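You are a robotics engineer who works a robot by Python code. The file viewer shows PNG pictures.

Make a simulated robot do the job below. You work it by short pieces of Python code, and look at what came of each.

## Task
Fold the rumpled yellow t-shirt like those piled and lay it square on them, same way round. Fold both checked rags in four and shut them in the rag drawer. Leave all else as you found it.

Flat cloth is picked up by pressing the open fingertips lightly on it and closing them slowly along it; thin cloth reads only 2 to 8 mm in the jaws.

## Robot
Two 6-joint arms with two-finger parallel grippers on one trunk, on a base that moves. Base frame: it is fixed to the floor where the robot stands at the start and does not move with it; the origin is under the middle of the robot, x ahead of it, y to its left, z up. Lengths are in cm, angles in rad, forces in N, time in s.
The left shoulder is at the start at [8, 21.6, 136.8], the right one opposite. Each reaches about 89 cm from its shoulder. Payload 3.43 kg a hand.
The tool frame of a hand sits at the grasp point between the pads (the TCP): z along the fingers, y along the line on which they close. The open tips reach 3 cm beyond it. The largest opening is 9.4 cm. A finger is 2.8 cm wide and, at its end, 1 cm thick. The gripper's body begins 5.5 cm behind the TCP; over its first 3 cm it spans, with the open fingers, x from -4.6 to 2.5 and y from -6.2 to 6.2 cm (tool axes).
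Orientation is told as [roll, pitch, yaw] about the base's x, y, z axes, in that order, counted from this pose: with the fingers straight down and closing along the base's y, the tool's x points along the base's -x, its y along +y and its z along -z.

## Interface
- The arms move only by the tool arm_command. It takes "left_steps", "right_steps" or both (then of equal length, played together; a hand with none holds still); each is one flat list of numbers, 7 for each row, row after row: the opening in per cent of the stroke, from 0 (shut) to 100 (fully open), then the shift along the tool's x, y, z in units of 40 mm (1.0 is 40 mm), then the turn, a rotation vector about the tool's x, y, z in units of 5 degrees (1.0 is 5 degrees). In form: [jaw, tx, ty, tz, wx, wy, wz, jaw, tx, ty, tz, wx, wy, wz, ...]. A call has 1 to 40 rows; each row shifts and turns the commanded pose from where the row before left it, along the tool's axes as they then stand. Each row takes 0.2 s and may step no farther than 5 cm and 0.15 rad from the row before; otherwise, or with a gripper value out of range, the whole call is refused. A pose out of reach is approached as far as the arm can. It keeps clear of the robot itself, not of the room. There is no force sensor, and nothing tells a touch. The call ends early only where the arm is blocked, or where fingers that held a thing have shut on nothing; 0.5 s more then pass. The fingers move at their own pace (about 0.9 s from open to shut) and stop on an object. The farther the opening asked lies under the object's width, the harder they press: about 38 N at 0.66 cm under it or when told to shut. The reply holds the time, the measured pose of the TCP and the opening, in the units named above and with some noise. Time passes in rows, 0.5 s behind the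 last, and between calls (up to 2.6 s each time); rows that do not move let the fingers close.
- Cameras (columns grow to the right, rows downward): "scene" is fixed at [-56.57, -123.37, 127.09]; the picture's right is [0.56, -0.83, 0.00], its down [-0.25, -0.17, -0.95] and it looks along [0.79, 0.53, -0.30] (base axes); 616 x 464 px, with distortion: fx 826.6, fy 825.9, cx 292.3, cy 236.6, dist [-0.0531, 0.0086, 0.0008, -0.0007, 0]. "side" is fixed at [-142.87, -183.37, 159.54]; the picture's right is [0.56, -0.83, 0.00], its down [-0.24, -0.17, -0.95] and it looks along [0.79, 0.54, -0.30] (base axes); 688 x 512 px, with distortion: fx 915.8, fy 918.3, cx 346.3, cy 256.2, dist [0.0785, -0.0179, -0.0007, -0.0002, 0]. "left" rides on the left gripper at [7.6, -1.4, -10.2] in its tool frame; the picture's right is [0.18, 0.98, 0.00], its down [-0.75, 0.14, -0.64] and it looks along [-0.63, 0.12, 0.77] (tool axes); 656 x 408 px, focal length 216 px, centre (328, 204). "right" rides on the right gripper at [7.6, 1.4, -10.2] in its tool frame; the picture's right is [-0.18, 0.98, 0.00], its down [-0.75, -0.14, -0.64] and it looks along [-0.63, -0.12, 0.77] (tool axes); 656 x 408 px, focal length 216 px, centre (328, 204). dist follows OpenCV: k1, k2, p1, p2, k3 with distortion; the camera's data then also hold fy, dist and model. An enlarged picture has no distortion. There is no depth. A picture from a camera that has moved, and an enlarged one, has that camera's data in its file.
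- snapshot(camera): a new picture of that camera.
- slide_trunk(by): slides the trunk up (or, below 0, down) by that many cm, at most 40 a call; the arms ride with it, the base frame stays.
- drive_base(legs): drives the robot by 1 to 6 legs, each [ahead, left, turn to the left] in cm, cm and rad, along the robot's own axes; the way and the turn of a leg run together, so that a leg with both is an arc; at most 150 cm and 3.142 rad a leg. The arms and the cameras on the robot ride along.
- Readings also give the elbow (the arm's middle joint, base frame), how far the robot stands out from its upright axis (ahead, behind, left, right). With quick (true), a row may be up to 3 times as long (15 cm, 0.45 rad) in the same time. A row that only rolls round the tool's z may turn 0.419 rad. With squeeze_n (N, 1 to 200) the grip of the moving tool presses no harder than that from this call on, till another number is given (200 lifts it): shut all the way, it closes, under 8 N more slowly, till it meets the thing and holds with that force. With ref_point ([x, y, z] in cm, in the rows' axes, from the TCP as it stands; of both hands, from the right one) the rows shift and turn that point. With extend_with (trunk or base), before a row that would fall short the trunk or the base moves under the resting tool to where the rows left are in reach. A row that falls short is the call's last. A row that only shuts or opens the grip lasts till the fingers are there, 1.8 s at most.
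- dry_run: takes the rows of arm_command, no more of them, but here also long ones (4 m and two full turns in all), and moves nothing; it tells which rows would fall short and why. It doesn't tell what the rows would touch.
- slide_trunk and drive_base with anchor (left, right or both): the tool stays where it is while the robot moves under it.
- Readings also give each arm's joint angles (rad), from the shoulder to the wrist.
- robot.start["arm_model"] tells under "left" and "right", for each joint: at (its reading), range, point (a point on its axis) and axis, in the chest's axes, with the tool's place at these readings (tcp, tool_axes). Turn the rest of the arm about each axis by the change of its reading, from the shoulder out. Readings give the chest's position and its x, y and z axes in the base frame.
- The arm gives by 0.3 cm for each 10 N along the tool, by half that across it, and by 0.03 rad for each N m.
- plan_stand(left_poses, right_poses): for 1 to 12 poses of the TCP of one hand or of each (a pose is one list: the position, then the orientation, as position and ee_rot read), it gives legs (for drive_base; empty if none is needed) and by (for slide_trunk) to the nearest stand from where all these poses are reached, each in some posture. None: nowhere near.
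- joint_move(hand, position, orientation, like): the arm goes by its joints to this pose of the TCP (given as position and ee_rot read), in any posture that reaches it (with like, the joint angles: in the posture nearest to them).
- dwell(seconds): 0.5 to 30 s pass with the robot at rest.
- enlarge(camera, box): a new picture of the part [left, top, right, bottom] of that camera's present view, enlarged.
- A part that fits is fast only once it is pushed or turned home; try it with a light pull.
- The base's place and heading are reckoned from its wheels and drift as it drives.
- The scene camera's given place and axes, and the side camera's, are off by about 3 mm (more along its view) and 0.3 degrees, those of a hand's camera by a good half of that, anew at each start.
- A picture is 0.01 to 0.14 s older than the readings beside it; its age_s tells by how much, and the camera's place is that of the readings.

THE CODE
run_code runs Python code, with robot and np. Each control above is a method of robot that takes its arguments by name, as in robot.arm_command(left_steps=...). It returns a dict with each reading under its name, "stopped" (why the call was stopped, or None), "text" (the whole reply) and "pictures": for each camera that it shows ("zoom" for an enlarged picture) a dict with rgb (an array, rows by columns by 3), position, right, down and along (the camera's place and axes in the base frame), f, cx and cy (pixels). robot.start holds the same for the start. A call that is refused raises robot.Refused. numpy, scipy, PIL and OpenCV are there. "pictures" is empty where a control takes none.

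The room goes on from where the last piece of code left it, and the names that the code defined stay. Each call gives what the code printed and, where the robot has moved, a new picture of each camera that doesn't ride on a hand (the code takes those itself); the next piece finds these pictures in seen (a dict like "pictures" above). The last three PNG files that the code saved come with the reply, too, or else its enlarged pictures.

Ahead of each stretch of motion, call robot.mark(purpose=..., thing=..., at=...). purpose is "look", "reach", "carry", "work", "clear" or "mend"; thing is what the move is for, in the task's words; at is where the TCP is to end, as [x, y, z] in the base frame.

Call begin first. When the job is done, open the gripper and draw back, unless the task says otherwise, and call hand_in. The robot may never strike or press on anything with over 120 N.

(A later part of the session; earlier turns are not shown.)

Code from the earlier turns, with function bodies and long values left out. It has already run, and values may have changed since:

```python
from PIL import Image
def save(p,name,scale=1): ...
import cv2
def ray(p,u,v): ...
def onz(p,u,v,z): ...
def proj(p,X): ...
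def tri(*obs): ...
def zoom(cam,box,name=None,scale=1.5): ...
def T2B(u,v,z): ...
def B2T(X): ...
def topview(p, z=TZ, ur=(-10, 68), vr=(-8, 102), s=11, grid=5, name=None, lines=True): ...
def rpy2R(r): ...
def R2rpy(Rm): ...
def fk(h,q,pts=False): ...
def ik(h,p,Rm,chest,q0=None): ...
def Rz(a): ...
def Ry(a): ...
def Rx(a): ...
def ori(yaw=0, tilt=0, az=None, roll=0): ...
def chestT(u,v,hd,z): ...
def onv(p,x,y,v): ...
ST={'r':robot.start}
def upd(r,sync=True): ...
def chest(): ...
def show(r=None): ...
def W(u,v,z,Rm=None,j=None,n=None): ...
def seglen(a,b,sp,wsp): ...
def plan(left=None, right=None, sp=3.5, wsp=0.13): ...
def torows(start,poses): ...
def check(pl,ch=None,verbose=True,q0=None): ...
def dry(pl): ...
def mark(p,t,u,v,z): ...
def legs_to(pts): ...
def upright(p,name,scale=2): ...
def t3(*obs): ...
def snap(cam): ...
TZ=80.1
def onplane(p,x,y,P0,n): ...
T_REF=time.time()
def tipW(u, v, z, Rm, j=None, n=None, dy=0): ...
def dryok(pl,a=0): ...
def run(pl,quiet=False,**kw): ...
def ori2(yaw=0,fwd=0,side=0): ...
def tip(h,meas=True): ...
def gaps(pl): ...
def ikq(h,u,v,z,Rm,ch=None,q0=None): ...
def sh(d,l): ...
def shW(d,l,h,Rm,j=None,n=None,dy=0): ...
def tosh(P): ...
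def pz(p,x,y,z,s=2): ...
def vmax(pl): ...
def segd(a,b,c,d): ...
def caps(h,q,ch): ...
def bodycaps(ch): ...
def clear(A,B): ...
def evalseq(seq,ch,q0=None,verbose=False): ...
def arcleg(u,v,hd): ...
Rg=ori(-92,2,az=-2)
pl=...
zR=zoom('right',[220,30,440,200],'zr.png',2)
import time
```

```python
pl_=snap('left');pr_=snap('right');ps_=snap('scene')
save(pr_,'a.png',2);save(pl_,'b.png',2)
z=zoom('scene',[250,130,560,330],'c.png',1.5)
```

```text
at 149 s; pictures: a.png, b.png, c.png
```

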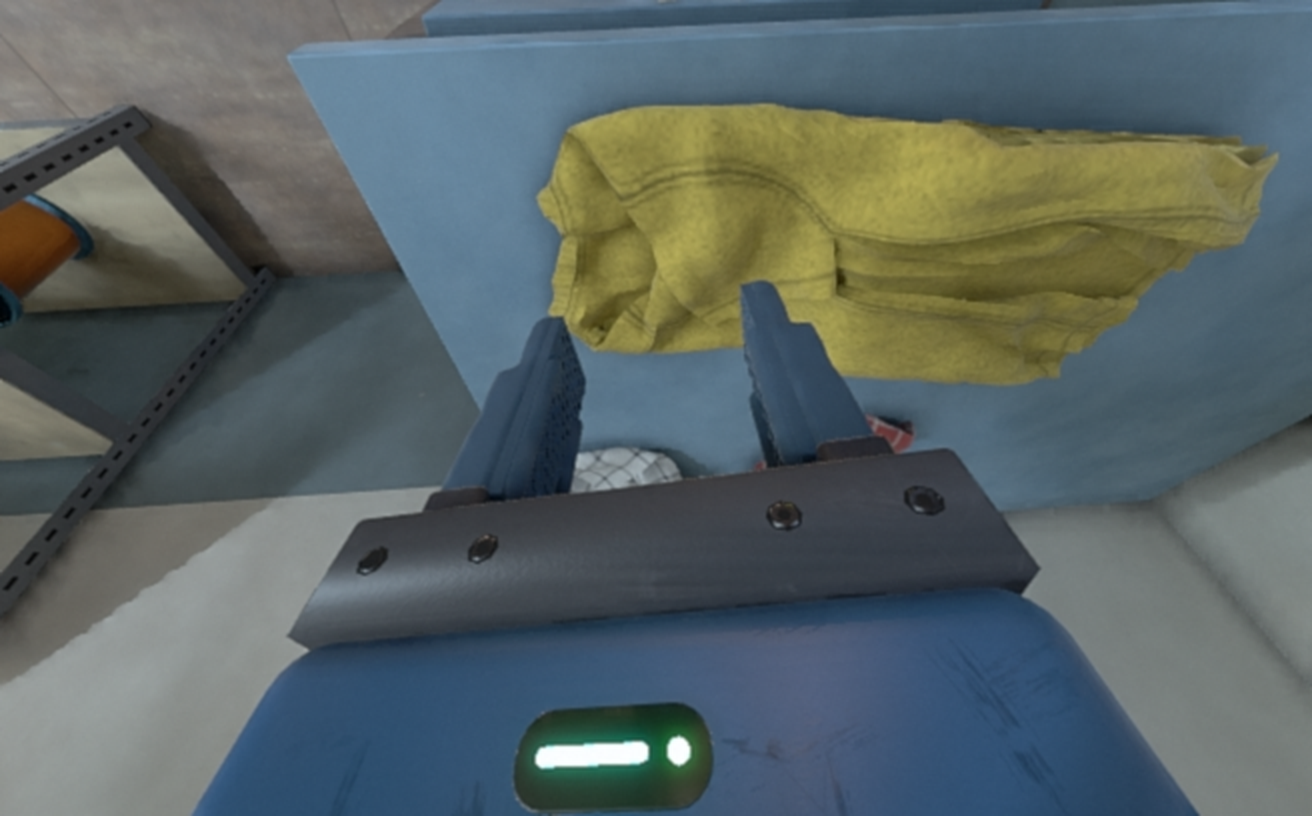

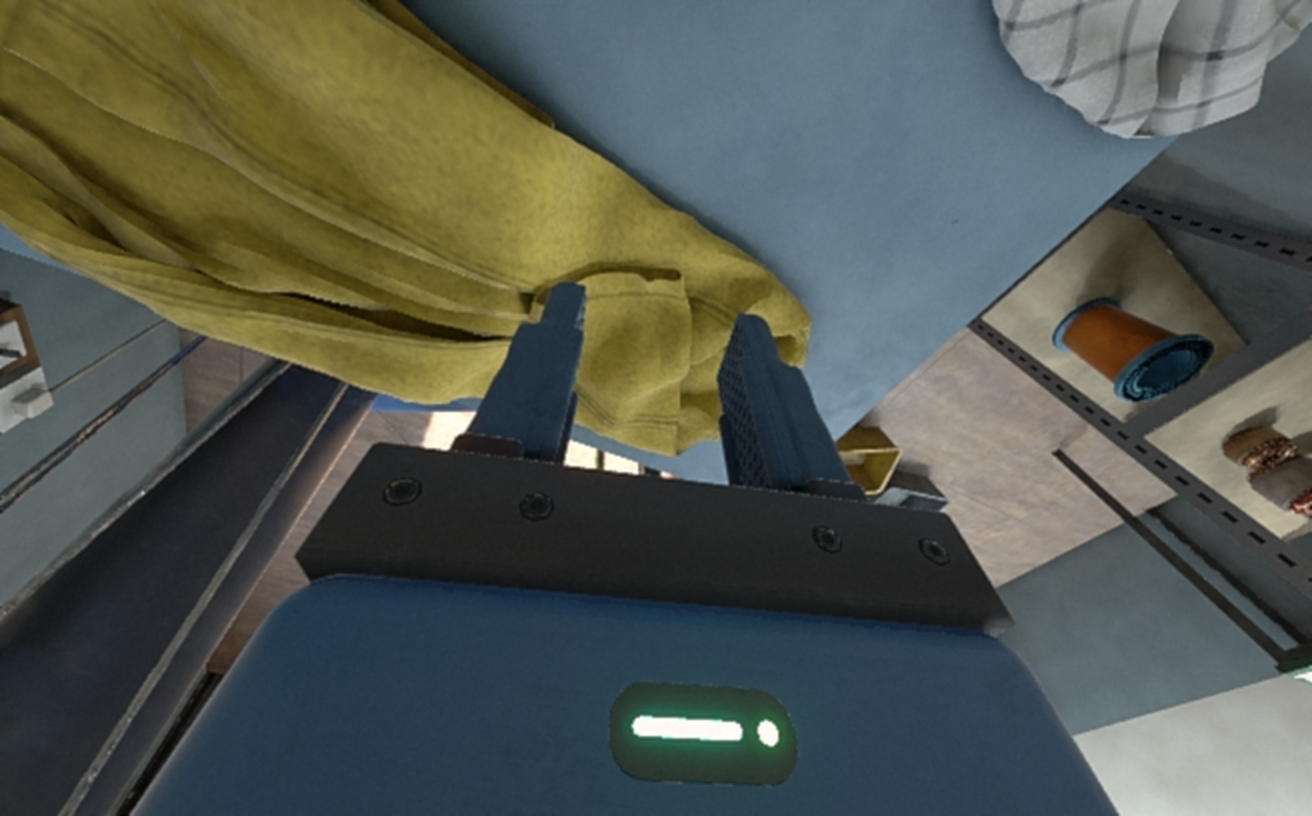

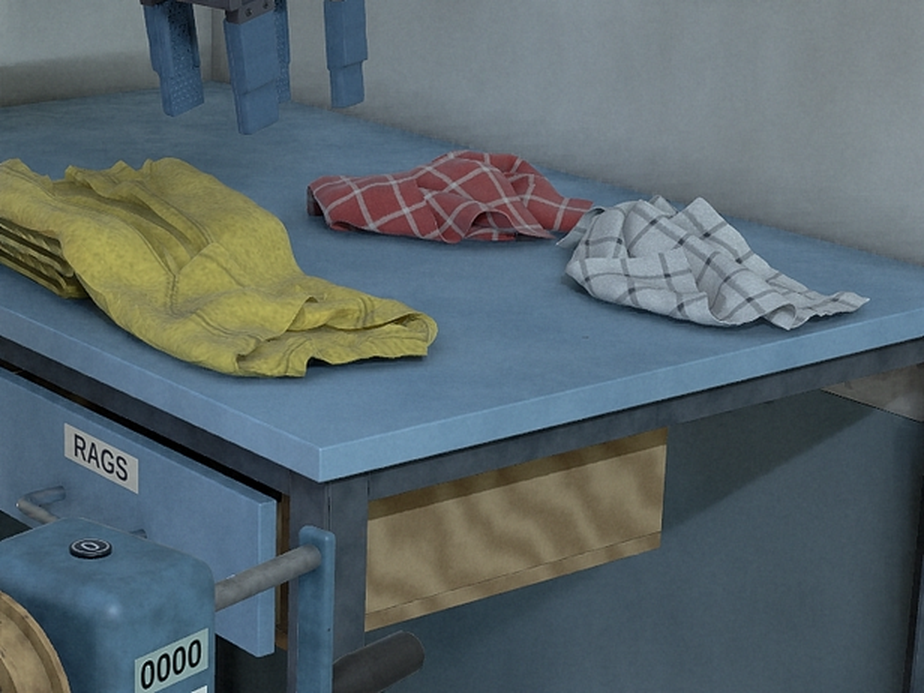

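```python
topview(pr_,z=TZ+0.6,ur=(-2,28),vr=(2,36),s=26,grid=2,name='a.png')
topview(pl_,z=TZ+0.6,ur=(-2,28),vr=(2,36),s=26,grid=2,name='b.png')
z=zoom('scene',[190,160,420,270],'c.png',1.5)
```

```text
at 149 s; pictures: a.png, b.png, c.png
```

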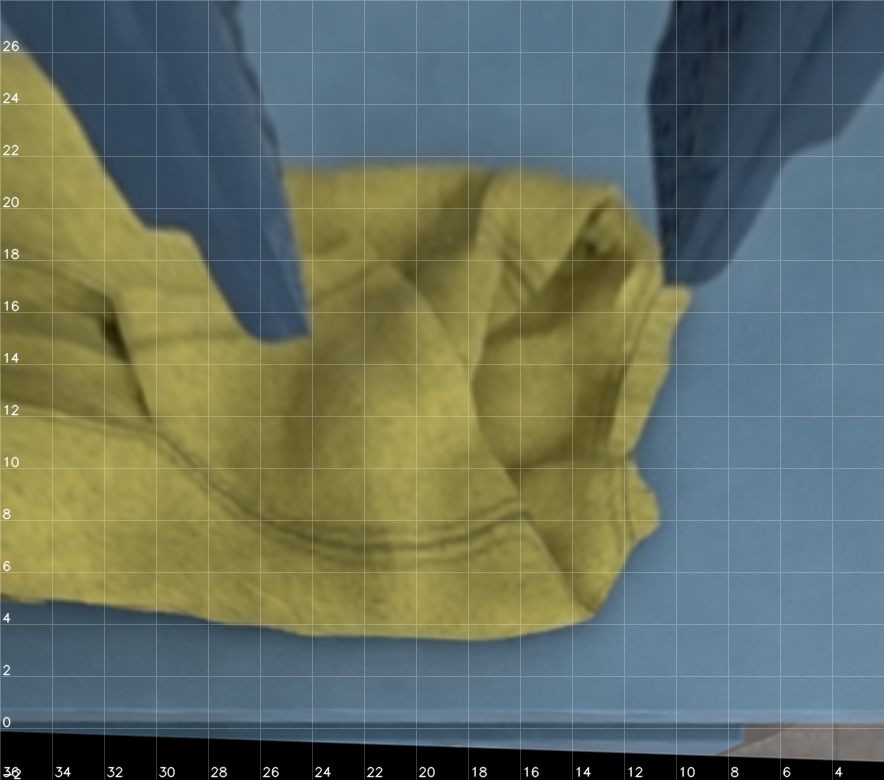

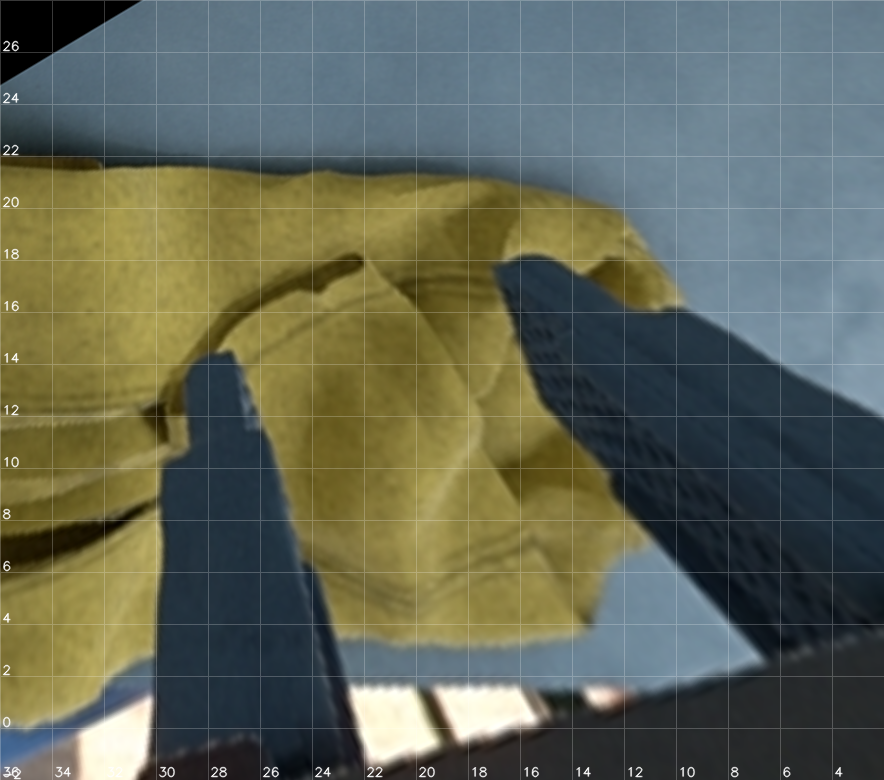

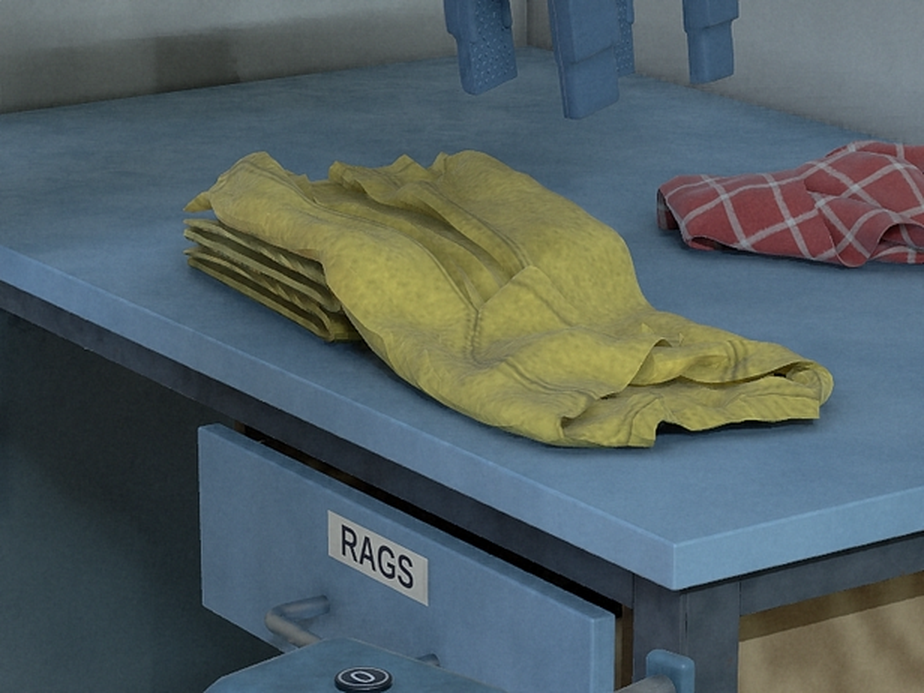

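```python
for fw in (2,5,8,10):
    RL=ori2(178,0,2);RR=ori2(-2,fw,2)
    seq=[dict(left=tipW(19.2,17,88,ori2(190,0,2)),right=tipW(5.9,14.5,88,RR)),dict(left=tipW(18.8,12.7,TZ,RL),right=tipW(5.9,13.6,TZ,RR))]
    print(fw,evalseq(seq,chest(),verbose=True))
```

```text
left [-0.32  0.6   0.97 -0.02 -1.59 -2.04] 0.0 body 12.6   right [-0.35  0.26  1.49  0.04 -1.73 -0.21] 0.0 body 3.7 arms 2.6
   left [-0.37  0.87  0.22 -0.02 -1.08 -2.19] 2.0 body 18.7   right [-0.33  0.28  1.21  0.04 -1.47 -0.24] 0.0 body 4.4 arms 1.0
2 (2.0, np.float64(1.0), np.float64(3.7))
   left [-0.32  0.6   0.97 -0.02 -1.59 -2.04] 0.0 body 12.6   right [-0.35  0.23  1.54  0.06 -1.69 -0.22] 0.0 body 3.2 arms 3.2
   left [-0.37  0.87  0.22 -0.02 -1.08 -2.19] 2.0 body 18.7   right [-0.33  0.25  1.26  0.06 -1.44 -0.25] 0.0 body 3.7 arms 1.6
5 (2.0, np.float64(1.6), np.float64(3.2))
   left [-0.32  0.6   0.97 -0.02 -1.59 -2.04] 0.0 body 12.6   right [-0.34  0.2   1.58  0.07 -1.65 -0.22] 0.0 body 2.8 arms 3.8
   left [-0.37  0.87  0.22 -0.02 -1.08 -2.19] 2.0 body 18.7   right [-0.32  0.21  1.31  0.07 -1.4  -0.26] 0.0 body 3.2 arms 2.2
8 (2.0, np.float64(2.2), np.float64(2.8))
   left [-0.32  0.6   0.97 -0.02 -1.59 -2.04] 0.0 body 12.6   right [-0.33  0.17  1.6   0.08 -1.62 -0.23] 0.0 body 2.6 arms 4.2
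   left [-0.37  0.87  0.22 -0.02 -1.08 -2.19] 2.0 body 18.7   right [-0.31  0.19  1.33  0.09 -1.37 -0.27] 0.0 body 2.9 arms 2.6
10 (2.0, np.float64(2.6), np.float64(2.6))
at 149 s; pictures: none, as the robot has not moved
```

```python
for cz in (141,140,139,138):
    ch=chestT(-32.7,46.9,-34.8,cz)
    seq=[dict(left=tipW(19.2,17,88,ori2(190,0,2)),right=tipW(5.9,14.5,88,ori2(-2,4,2))),
     dict(left=tipW(18.8,12.7,TZ,ori2(178,0,2)),right=tipW(5.9,13.6,TZ,ori2(-2,4,2))),
     dict(left=tipW(18.8,15.3,TZ,ori2(178,0,2)),right=tipW(5.9,16.2,TZ,ori2(-2,4,2))),
     dict(left=tipW(19.1,18.5,90,ori2(178,0,-14)),right=tipW(5.8,19.4,90,ori2(-2,14,-8))),
     dict(left=tipW(19.6,25,97,ori2(178,3,-28)),right=tipW(6,26,97,ori2(-2,22,-12))),
     ]
    print(cz,evalseq(seq,ch,verbose=True))
print(B2T(ST['r']['chest position']), chest()[0], chestT(-32.7,46.9,-34.8,143.29)[0])
```

```text
left [-0.32  0.58  1.07 -0.02 -1.67 -2.04] 0.0 body 12.1   right [-0.36  0.25  1.58  0.05 -1.77 -0.21] 0.0 body 3.3 arms 3.0
   left [-0.37  0.9   0.22 -0.02 -1.13 -2.19] 0.7 body 19.3   right [-0.34  0.25  1.33  0.05 -1.53 -0.24] 0.0 body 3.5 arms 2.0
   left [-0.34  0.97  0.03 -0.02 -1.04 -2.21] 0.6 body 21.1   right [-0.39  0.23  1.36  0.05 -1.53 -0.18] 0.0 body 2.6 arms 2.7
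   left [-0.21  1.06  0.03  0.21 -1.11 -2.47] 10.3 body 24.4   right [-0.56  0.11  1.81 -0.13 -1.66 -0.03] 0.0 body 0.2 arms 6.9
   left [ 0.01  1.1   0.03  0.5  -1.2  -2.87] 18.8 body 27.8   right [-0.78  0.1   2.01 -0.28 -1.75  0.15] 0.0 body -1.9 arms 10.9
141 (18.8, np.float64(2.0), np.float64(-1.9))
   left [-0.32  0.58  1.1  -0.02 -1.71 -2.04] 0.0 body 12.0   right [-0.36  0.25  1.61  0.05 -1.8  -0.2 ] 0.0 body 3.3 arms 3.0
   left [-0.37  0.91  0.22 -0.02 -1.15 -2.19] 0.2 body 19.5   right [-0.34  0.25  1.37  0.05 -1.56 -0.24] 0.0 body 3.4 arms 2.2
   left [-0.34  0.98  0.03 -0.02 -1.06 -2.21] 1.1 body 21.3   right [-0.39  0.23  1.39  0.05 -1.56 -0.18] 0.0 body 2.5 arms 3.0
   left [-0.21  1.08  0.03  0.21 -1.13 -2.46] 10.7 body 24.7   right [-0.56  0.11  1.83 -0.13 -1.69 -0.03] 0.0 body 0.1 arms 6.9
   left [ 0.01  1.12  0.03  0.49 -1.23 -2.86] 19.2 body 28.1   right [-0.78  0.11  2.03 -0.28 -1.78  0.14] 0.0 body -2.0 arms 10.7
140 (19.2, np.float64(2.2), np.float64(-2.0))
   left [-0.32  0.58  1.13 -0.02 -1.74 -2.04] 0.0 body 12.0   right [-0.36  0.26  1.63  0.05 -1.83 -0.2 ] 0.0 body 3.3 arms 3.0
   left [-0.37  0.84  0.4  -0.02 -1.26 -2.19] 0.0 body 18.0   right [-0.34  0.25  1.4   0.05 -1.59 -0.23] 0.0 body 3.3 arms 2.3
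   left [-0.34  0.67  0.71 -0.02 -1.42 -2.22] 0.0 body 14.2   right [-0.39  0.23  1.43  0.05 -1.59 -0.18] 0.0 body 2.4 arms 2.3
   left [-0.22  0.39  1.48  0.17 -1.69 -2.31] 0.0 body 8.0   right [-0.56  0.12  1.85 -0.13 -1.72 -0.03] 0.0 body 0.1 arms 4.7
   left [-0.03  0.21  1.91  0.36 -1.76 -2.42] 0.0 body 5.8   right [-0.78  0.12  2.05 -0.28 -1.81  0.13] 0.0 body -2.0 arms 5.4
139 (0.0, np.float64(2.3), np.float64(-2.0))
   left [-0.32  0.58  1.16 -0.02 -1.77 -2.05] 0.0 body 12.0   right [-0.36  0.26  1.66  0.05 -1.86 -0.2 ] 0.0 body 3.4 arms 3.0
   left [-0.37  0.79  0.52 -0.02 -1.34 -2.2 ] 0.0 body 16.9   right [-0.34  0.24  1.44  0.05 -1.62 -0.23] 0.0 body 3.3 arms 2.3
   left [-0.34  0.66  0.77 -0.02 -1.46 -2.22] 0.0 body 13.8   right [-0.39  0.23  1.46  0.05 -1.63 -0.18] 0.0 body 2.3 arms 2.3
   left [-0.22  0.4   1.5   0.17 -1.72 -2.31] 0.0 body 8.1   right [-0.56  0.13  1.88 -0.13 -1.75 -0.04] 0.0 body 0.0 arms 4.7
   left [-0.03  0.22  1.92  0.37 -1.79 -2.41] 0.0 body 6.0   right [-0.78  0.13  2.07 -0.28 -1.85  0.12] 0.0 body -2.1 arms 5.3
138 (0.0, np.float64(2.3), np.float64(-2.1))
[-32.68843715  47.14461875 143.29      ] [ 49.01  -1.13 143.29] [ 48.90741477  -1.35236974 143.29      ]
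at 149 s; pictures: none, as the robot has not moved
```

```python
mark('reach','yellow t-shirt',12,13,83.1)
upd(robot.slide_trunk(by=-5))
RL=ori2(178,0,2);RR=ori2(-2,3,2)
jl,jr=56,55
pl=plan(left=[tipW(19.0,15,86.5,ori2(182,0,2),j=jl),tipW(18.8,12.7,83.2,RL,j=jl)],right=[tipW(5.9,14.3,86.5,RR,j=jr),tipW(5.9,13.6,83.2,RR,j=jr)],sp=3.0)
if check(pl): run(pl)
pl_=snap('left');pr_=snap('right')
save(pr_,'a.png',2);save(pl_,'b.png',2)
z=zoom('scene',[270,170,430,270],'c.png',1.5)
```

```text
left 6 rows; bad [] .. [] maxjump 0.19 qmin [-0.37  0.39  0.7  -0.02 -1.81 -2.2 ] qmax [-0.22  0.75  1.47  0.01 -1.47 -2.04] elbow zmin 106.0 umin -2.0
right 6 rows; bad [] .. [] maxjump 0.07 qmin [-0.37  0.2   1.5   0.05 -1.84 -0.31] qmax [-0.33  0.26  1.79  0.09 -1.72 -0.21] elbow zmin 104.0 umin -28.0
left uvz [18.8  12.61 86.06] rpy [-2.20e+00 -1.00e-01  1.78e+02] w 5.2 q [-0.37  0.75  0.    0.69 -0.02 -1.47 -2.2 ] elbow [  1.  38. 114.]
right uvz [ 5.77 13.46 86.18] rpy [ 2.2 -3.  -1.9] w 5.14 q [-0.33  0.26  0.    1.5   0.05 -1.72 -0.23] elbow [-26.  21. 104.]
t 152.3 stopped None base [-32.7  46.9] -34.8 chest z 138.35
at 152 s; pictures: scene, side, a.png, b.png, c.png
```

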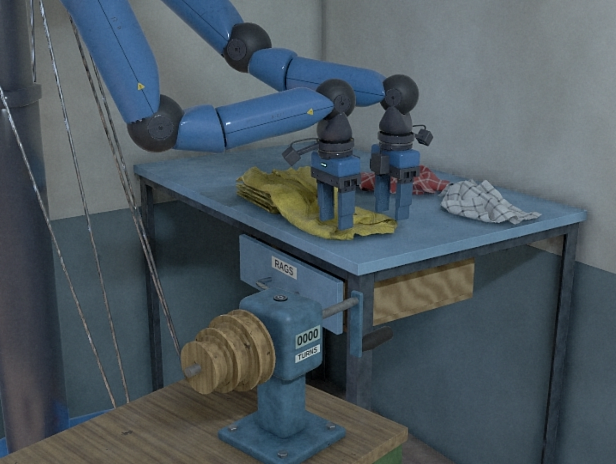

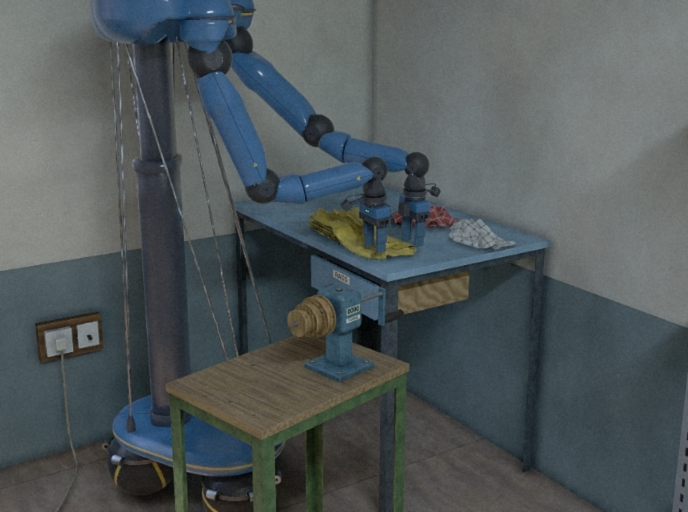

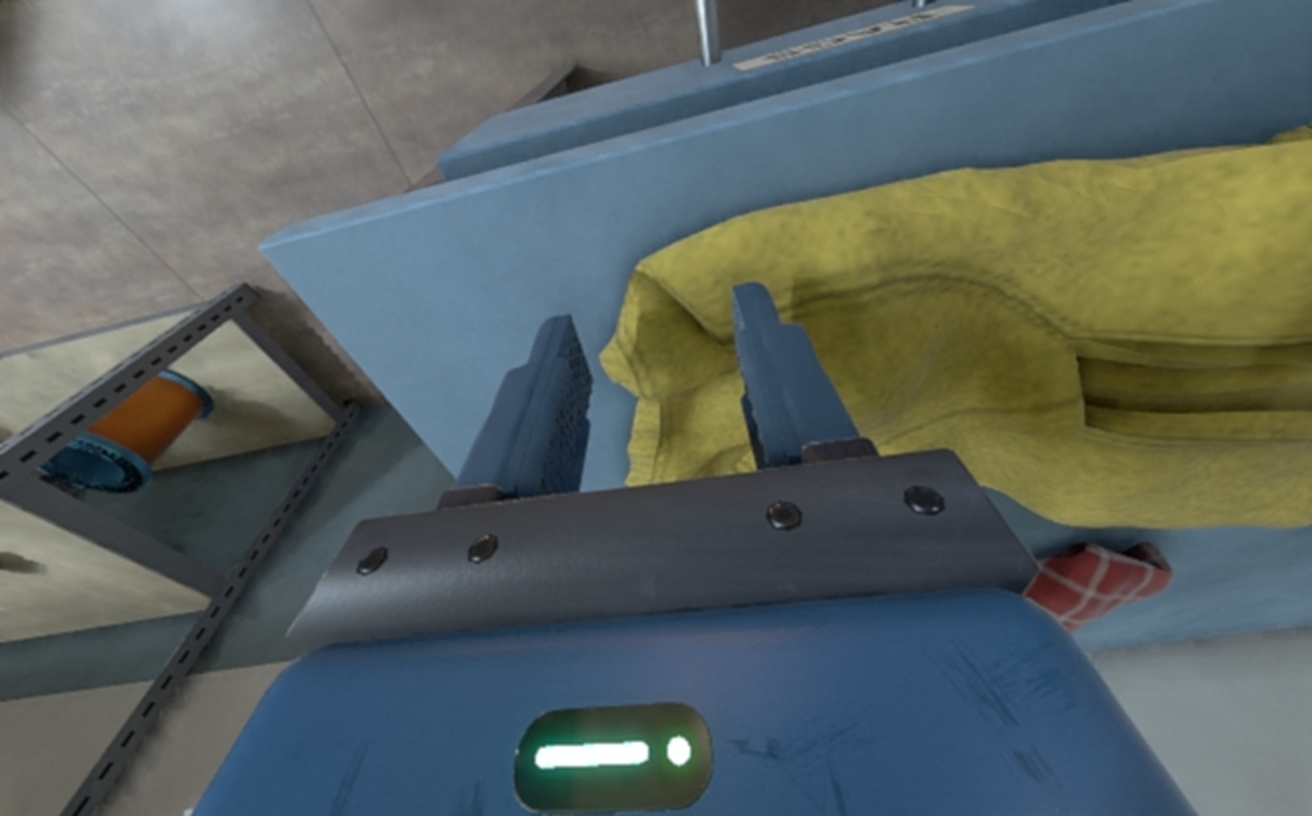

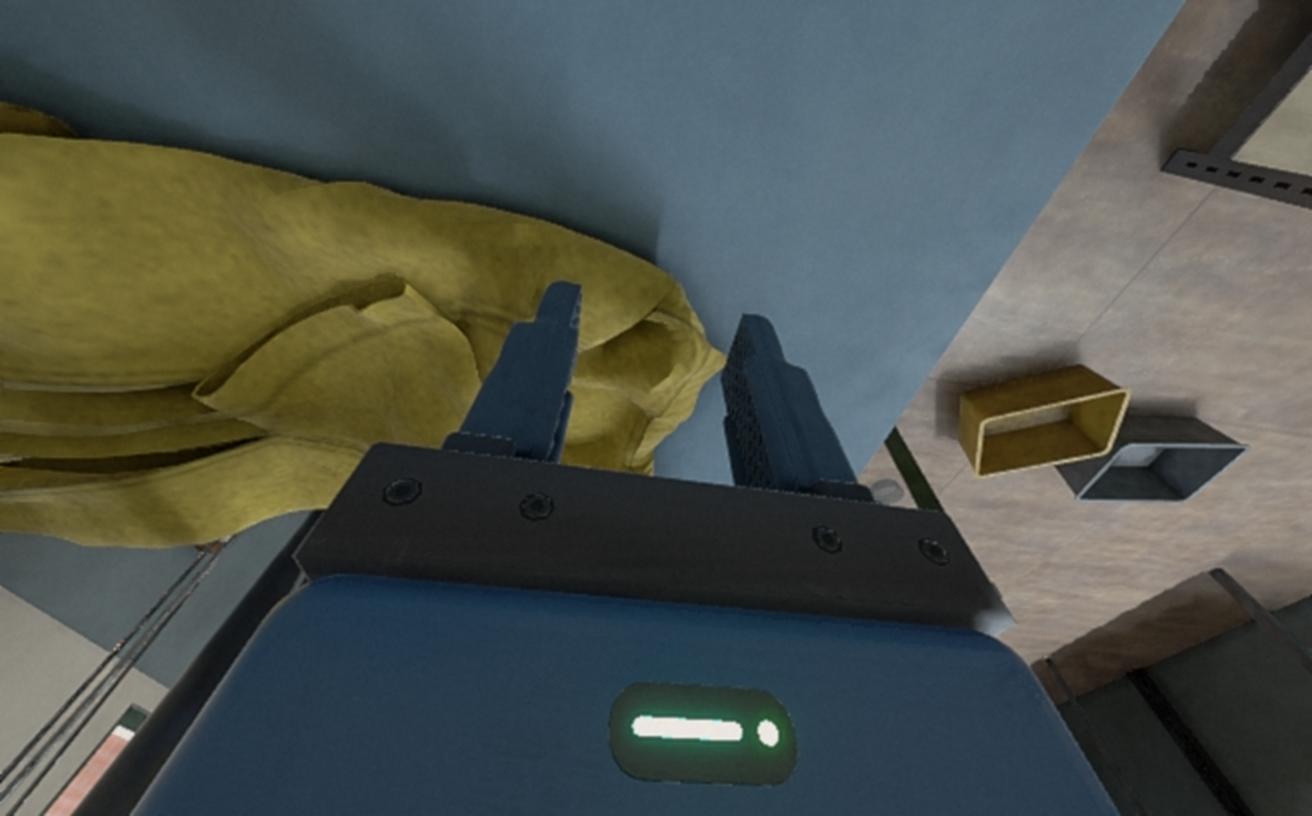

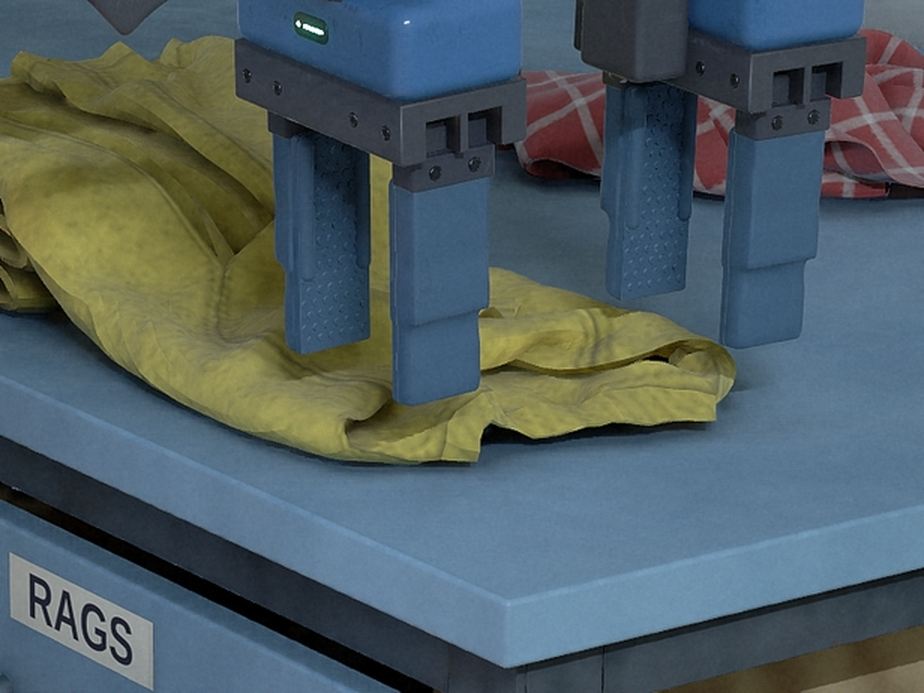

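```python
def foot(p,w,col=(255,0,0),im=None,s=2):
    # draw fingertip footprints of waypoint w on picture p
    if im is None: im=cv2.resize(np.asarray(p['rgb']).astype(np.uint8),None,fx=s,fy=s,interpolation=cv2.INTER_LANCZOS4)
    g=w['j']*0.047
    for sg in (1,-1):
        P=np.array([w['p']+w['R']@np.array([x,sg*y,3]) for x,y in ((-1.4,g),(1.4,g),(1.4,g+1),(-1.4,g+1))])
        q=(proj(p,P)*s).astype(np.int32);cv2.polylines(im,[q],True,col,1,cv2.LINE_AA)
    return im
a=foot(pr_,tipW(5.9,13.6,TZ+.4,RR,j=jr));b=foot(pl_,tipW(18.8,12.7,TZ+.4,RL,j=jl))
Image.fromarray(np.hstack([a[150:500,480:900],b[150:500,450:870]])).resize((1680,700),Image.LANCZOS).save('a.png')
```

```text
at 152 s; pictures: a.png
```

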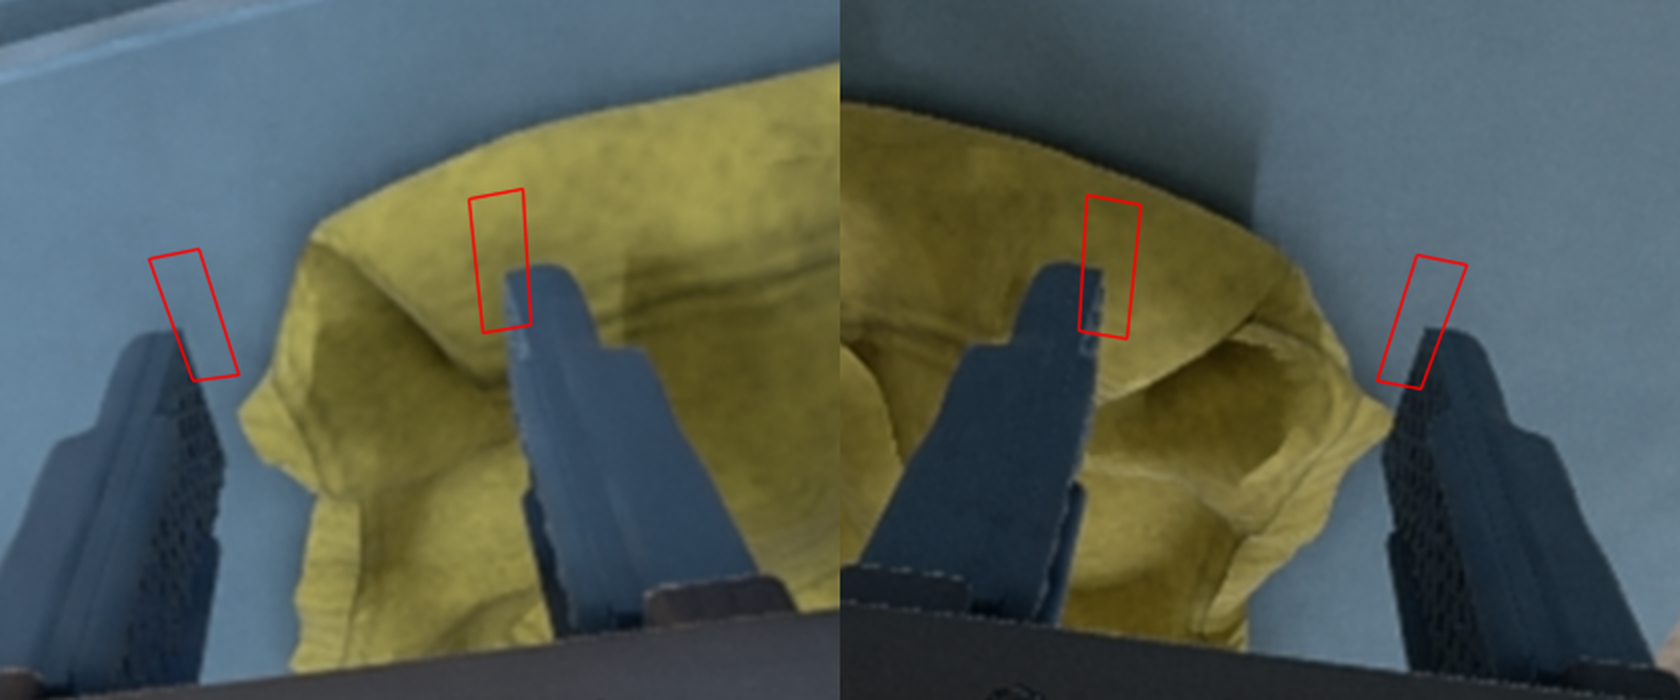

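```python
def pinchW(u,v,Rm,j,sg,z0=TZ+.1,z1=TZ-.05,n=9):
    # u,v: middle of the open tips; sg: side (tool y) of the finger that stays
    w0=tipW(u,v,z0,Rm,j=j);F=B2T(w0['p']+Rm@np.array([0,sg*j*.047,3]))
    w1=tipW(F[0],F[1],z1,Rm,j=0,n=n,dy=sg*.15)
    return [w0,w1]
L=pinchW(18.8,12.8,RL,jl,-1);R_=pinchW(5.9,13.7,RR,jr,1)
L[0]['n']=3
pl=plan(left=L+[dict(p=None,R=None,j=0,n=2)],right=R_+[None])
if check(pl): run(pl)
print(tip('left'),tip('right'))
pl_=snap('left');pr_=snap('right')
save(pr_,'a.png',2);save(pl_,'b.png',2)
z=zoom('scene',[270,170,430,270],'c.png',1.5)
```

```text
left 14 rows; bad [] .. [] maxjump 0.09 qmin [-0.37  0.68  0.48 -0.02 -1.43 -2.22] qmax [-0.35  0.81  0.73 -0.02 -1.32 -2.19] elbow zmin 112.0 umin 1.0
right 14 rows; bad [] .. [] maxjump 0.03 qmin [-0.39  0.24  1.41  0.05 -1.69 -0.23] qmax [-0.33  0.26  1.48  0.05 -1.63 -0.18] elbow zmin 104.0 umin -26.0
left off cmd by [-0.02 -0.3   0.39]
right off cmd by [ 0.08 -0.07  0.37]
left uvz [18.86 14.87 83.43] rpy [ -1.8   0.3 178. ] w 0.7 q [-0.35  0.68  0.    0.73 -0.02 -1.43 -2.22] elbow [  1.  39. 113.]
right uvz [ 5.9  15.95 83.41] rpy [ 1.9 -3.3 -2.1] w 0.62 q [-0.39  0.24  0.    1.44  0.04 -1.63 -0.18] elbow [-26.  22. 104.]
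t 155.3 stopped None base [-32.7  46.9] -34.8 chest z 138.35
[18.88328575 14.96609148 80.43147887] [ 6.07758944 16.04642618 80.41667519]
at 155 s; pictures: scene, side, a.png, b.png, c.png
```

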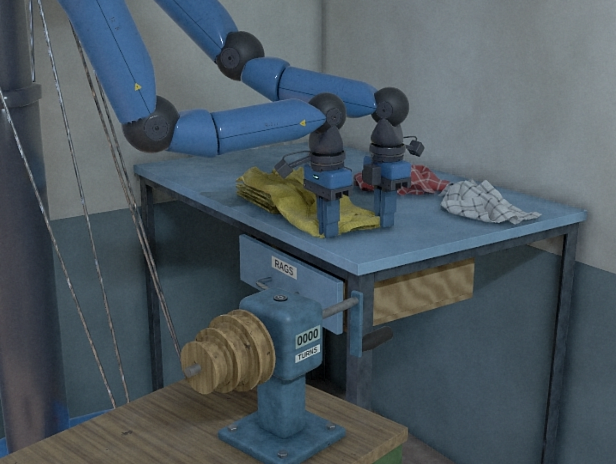

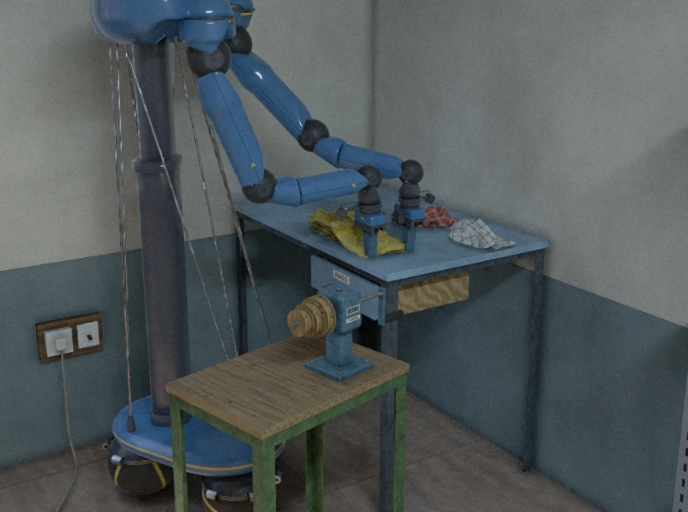

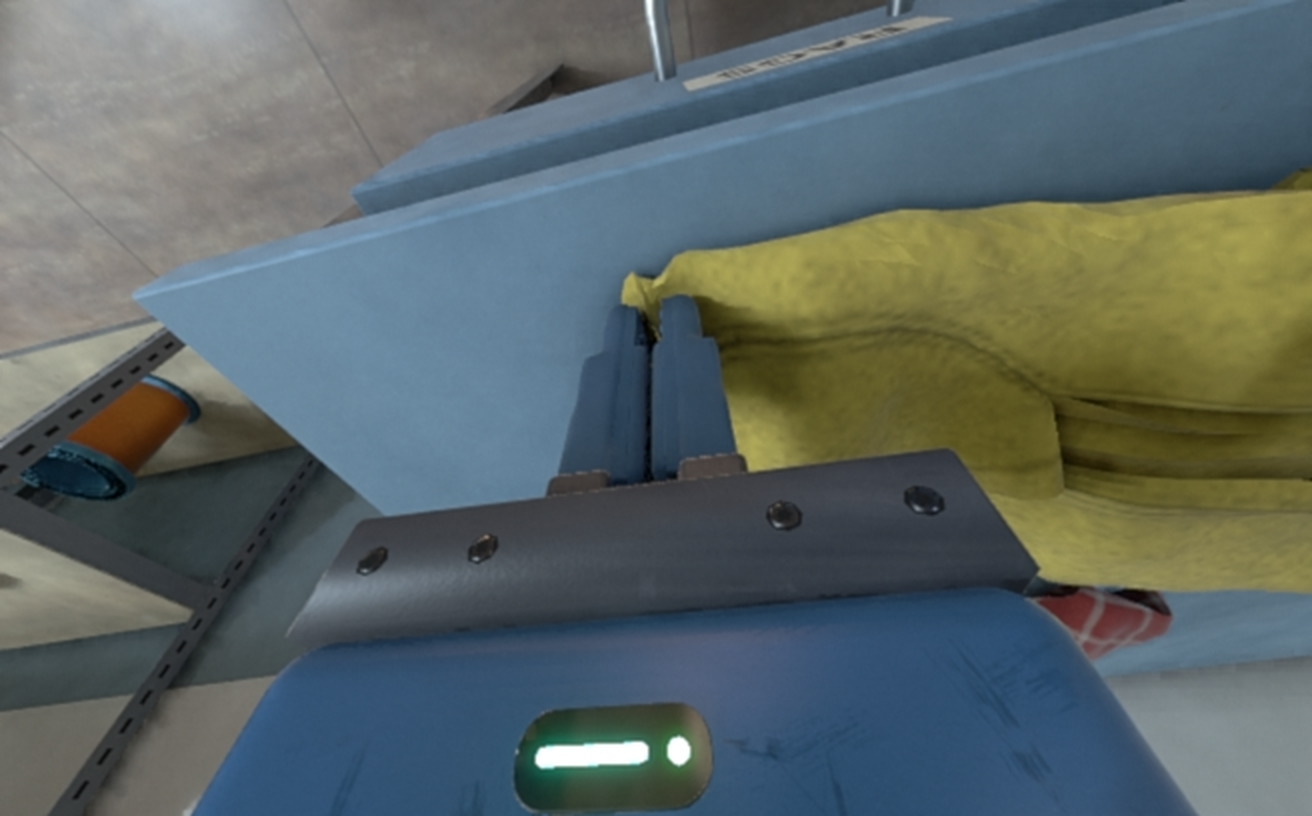

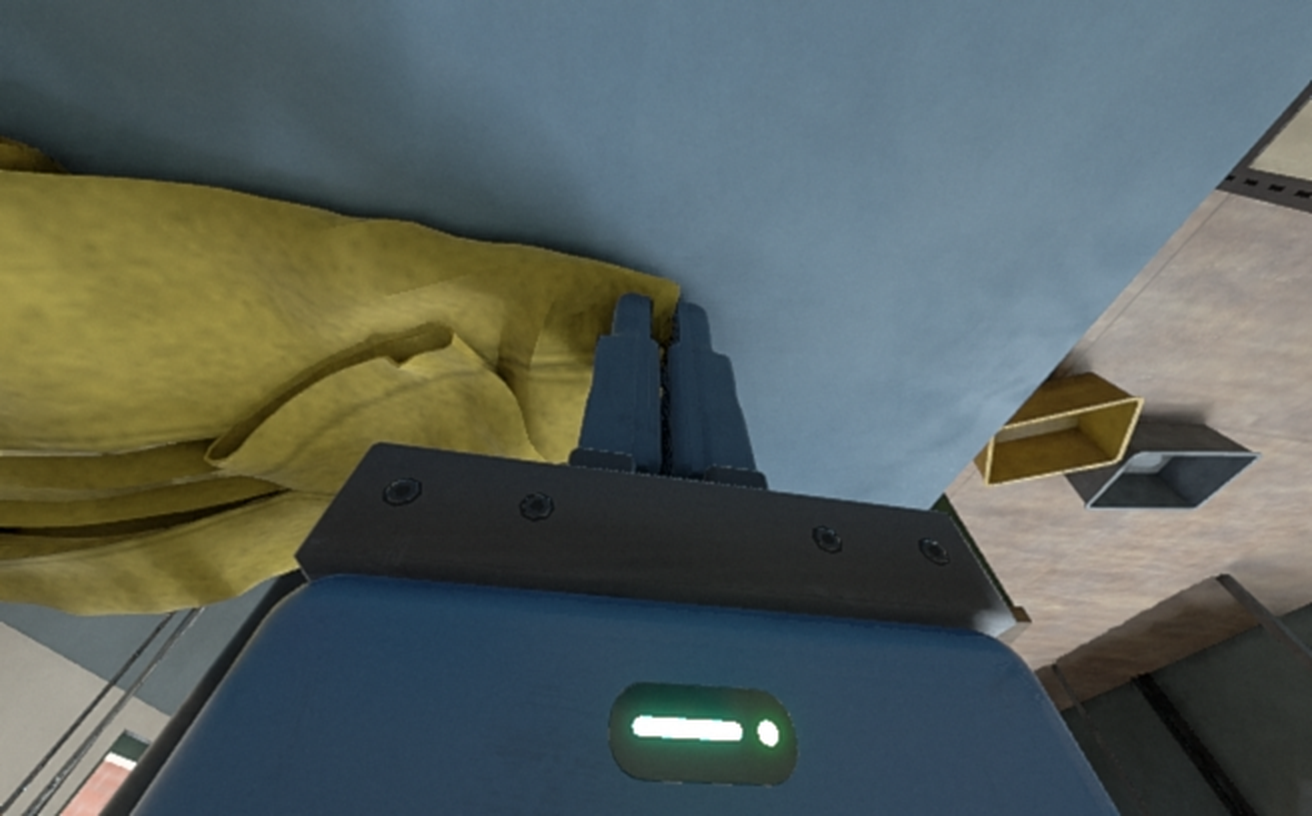

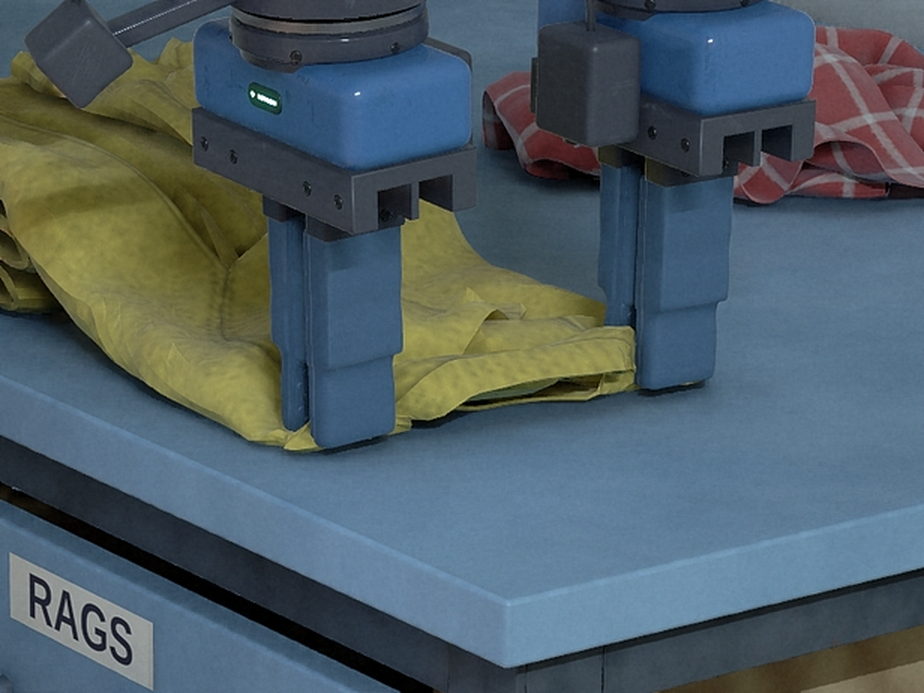

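```python
mark('work','yellow t-shirt',13,26,100)
L=[tipW(18.9,15.4,83,ori2(178,0,0),n=3),tipW(19.05,16.8,88.5,ori2(178,0,-8)),tipW(19.3,19.6,93.5,ori2(178,1,-17)),tipW(19.6,25,97.8,ori2(178,3,-28))]
R_=[tipW(6.0,16.4,83,ori2(-2,5,0)),tipW(6.0,17.8,88.5,ori2(-2,11,-5)),tipW(6.1,20.5,93.5,ori2(-2,17,-9)),tipW(6.3,25.8,97.8,ori2(-2,22,-12))]
pl=plan(left=L,right=R_,sp=2.2)
print(gaps(pl))
if check(pl): run(pl)
pl_=snap('left');pr_=snap('right')
save(pr_,'a.png',1.5);save(pl_,'b.png',1.5)
z=zoom('scene',[200,100,430,270],'c.png',1.5)
```

```text
[12.9 12.9 12.9 13.  13.  13.1 13.1 13.2 13.2 13.3 13.3 13.3 13.3]
left 13 rows; bad [] .. [] maxjump 0.15 qmin [-0.34  0.24  0.79 -0.01 -1.8  -2.4 ] qmax [-0.04  0.66  1.92  0.37 -1.47 -2.23] elbow zmin 104.0 umin -4.0
right 13 rows; bad [] .. [] maxjump 0.09 qmin [-0.76  0.13  1.47 -0.28 -1.85 -0.17] qmax [-0.39  0.23  2.06  0.04 -1.64  0.11] elbow zmin 103.0 umin -30.0
left uvz [ 19.44  26.34 100.29] rpy [ 27.7   3.9 178.2] w 0.62 q [-0.04  0.23  0.    1.92  0.36 -1.8  -2.4 ] elbow [ -4.  53. 104.]
right uvz [  5.28  26.38 100.48] rpy [-11.3 -22.4  -2.1] w 0.54 q [-0.77  0.15  0.    2.07 -0.28 -1.85  0.11] elbow [-30.  26. 103.]
t 158.4 stopped None base [-32.7  46.9] -34.8 chest z 138.36
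at 159 s; pictures: scene, side, a.png, b.png, c.png
```

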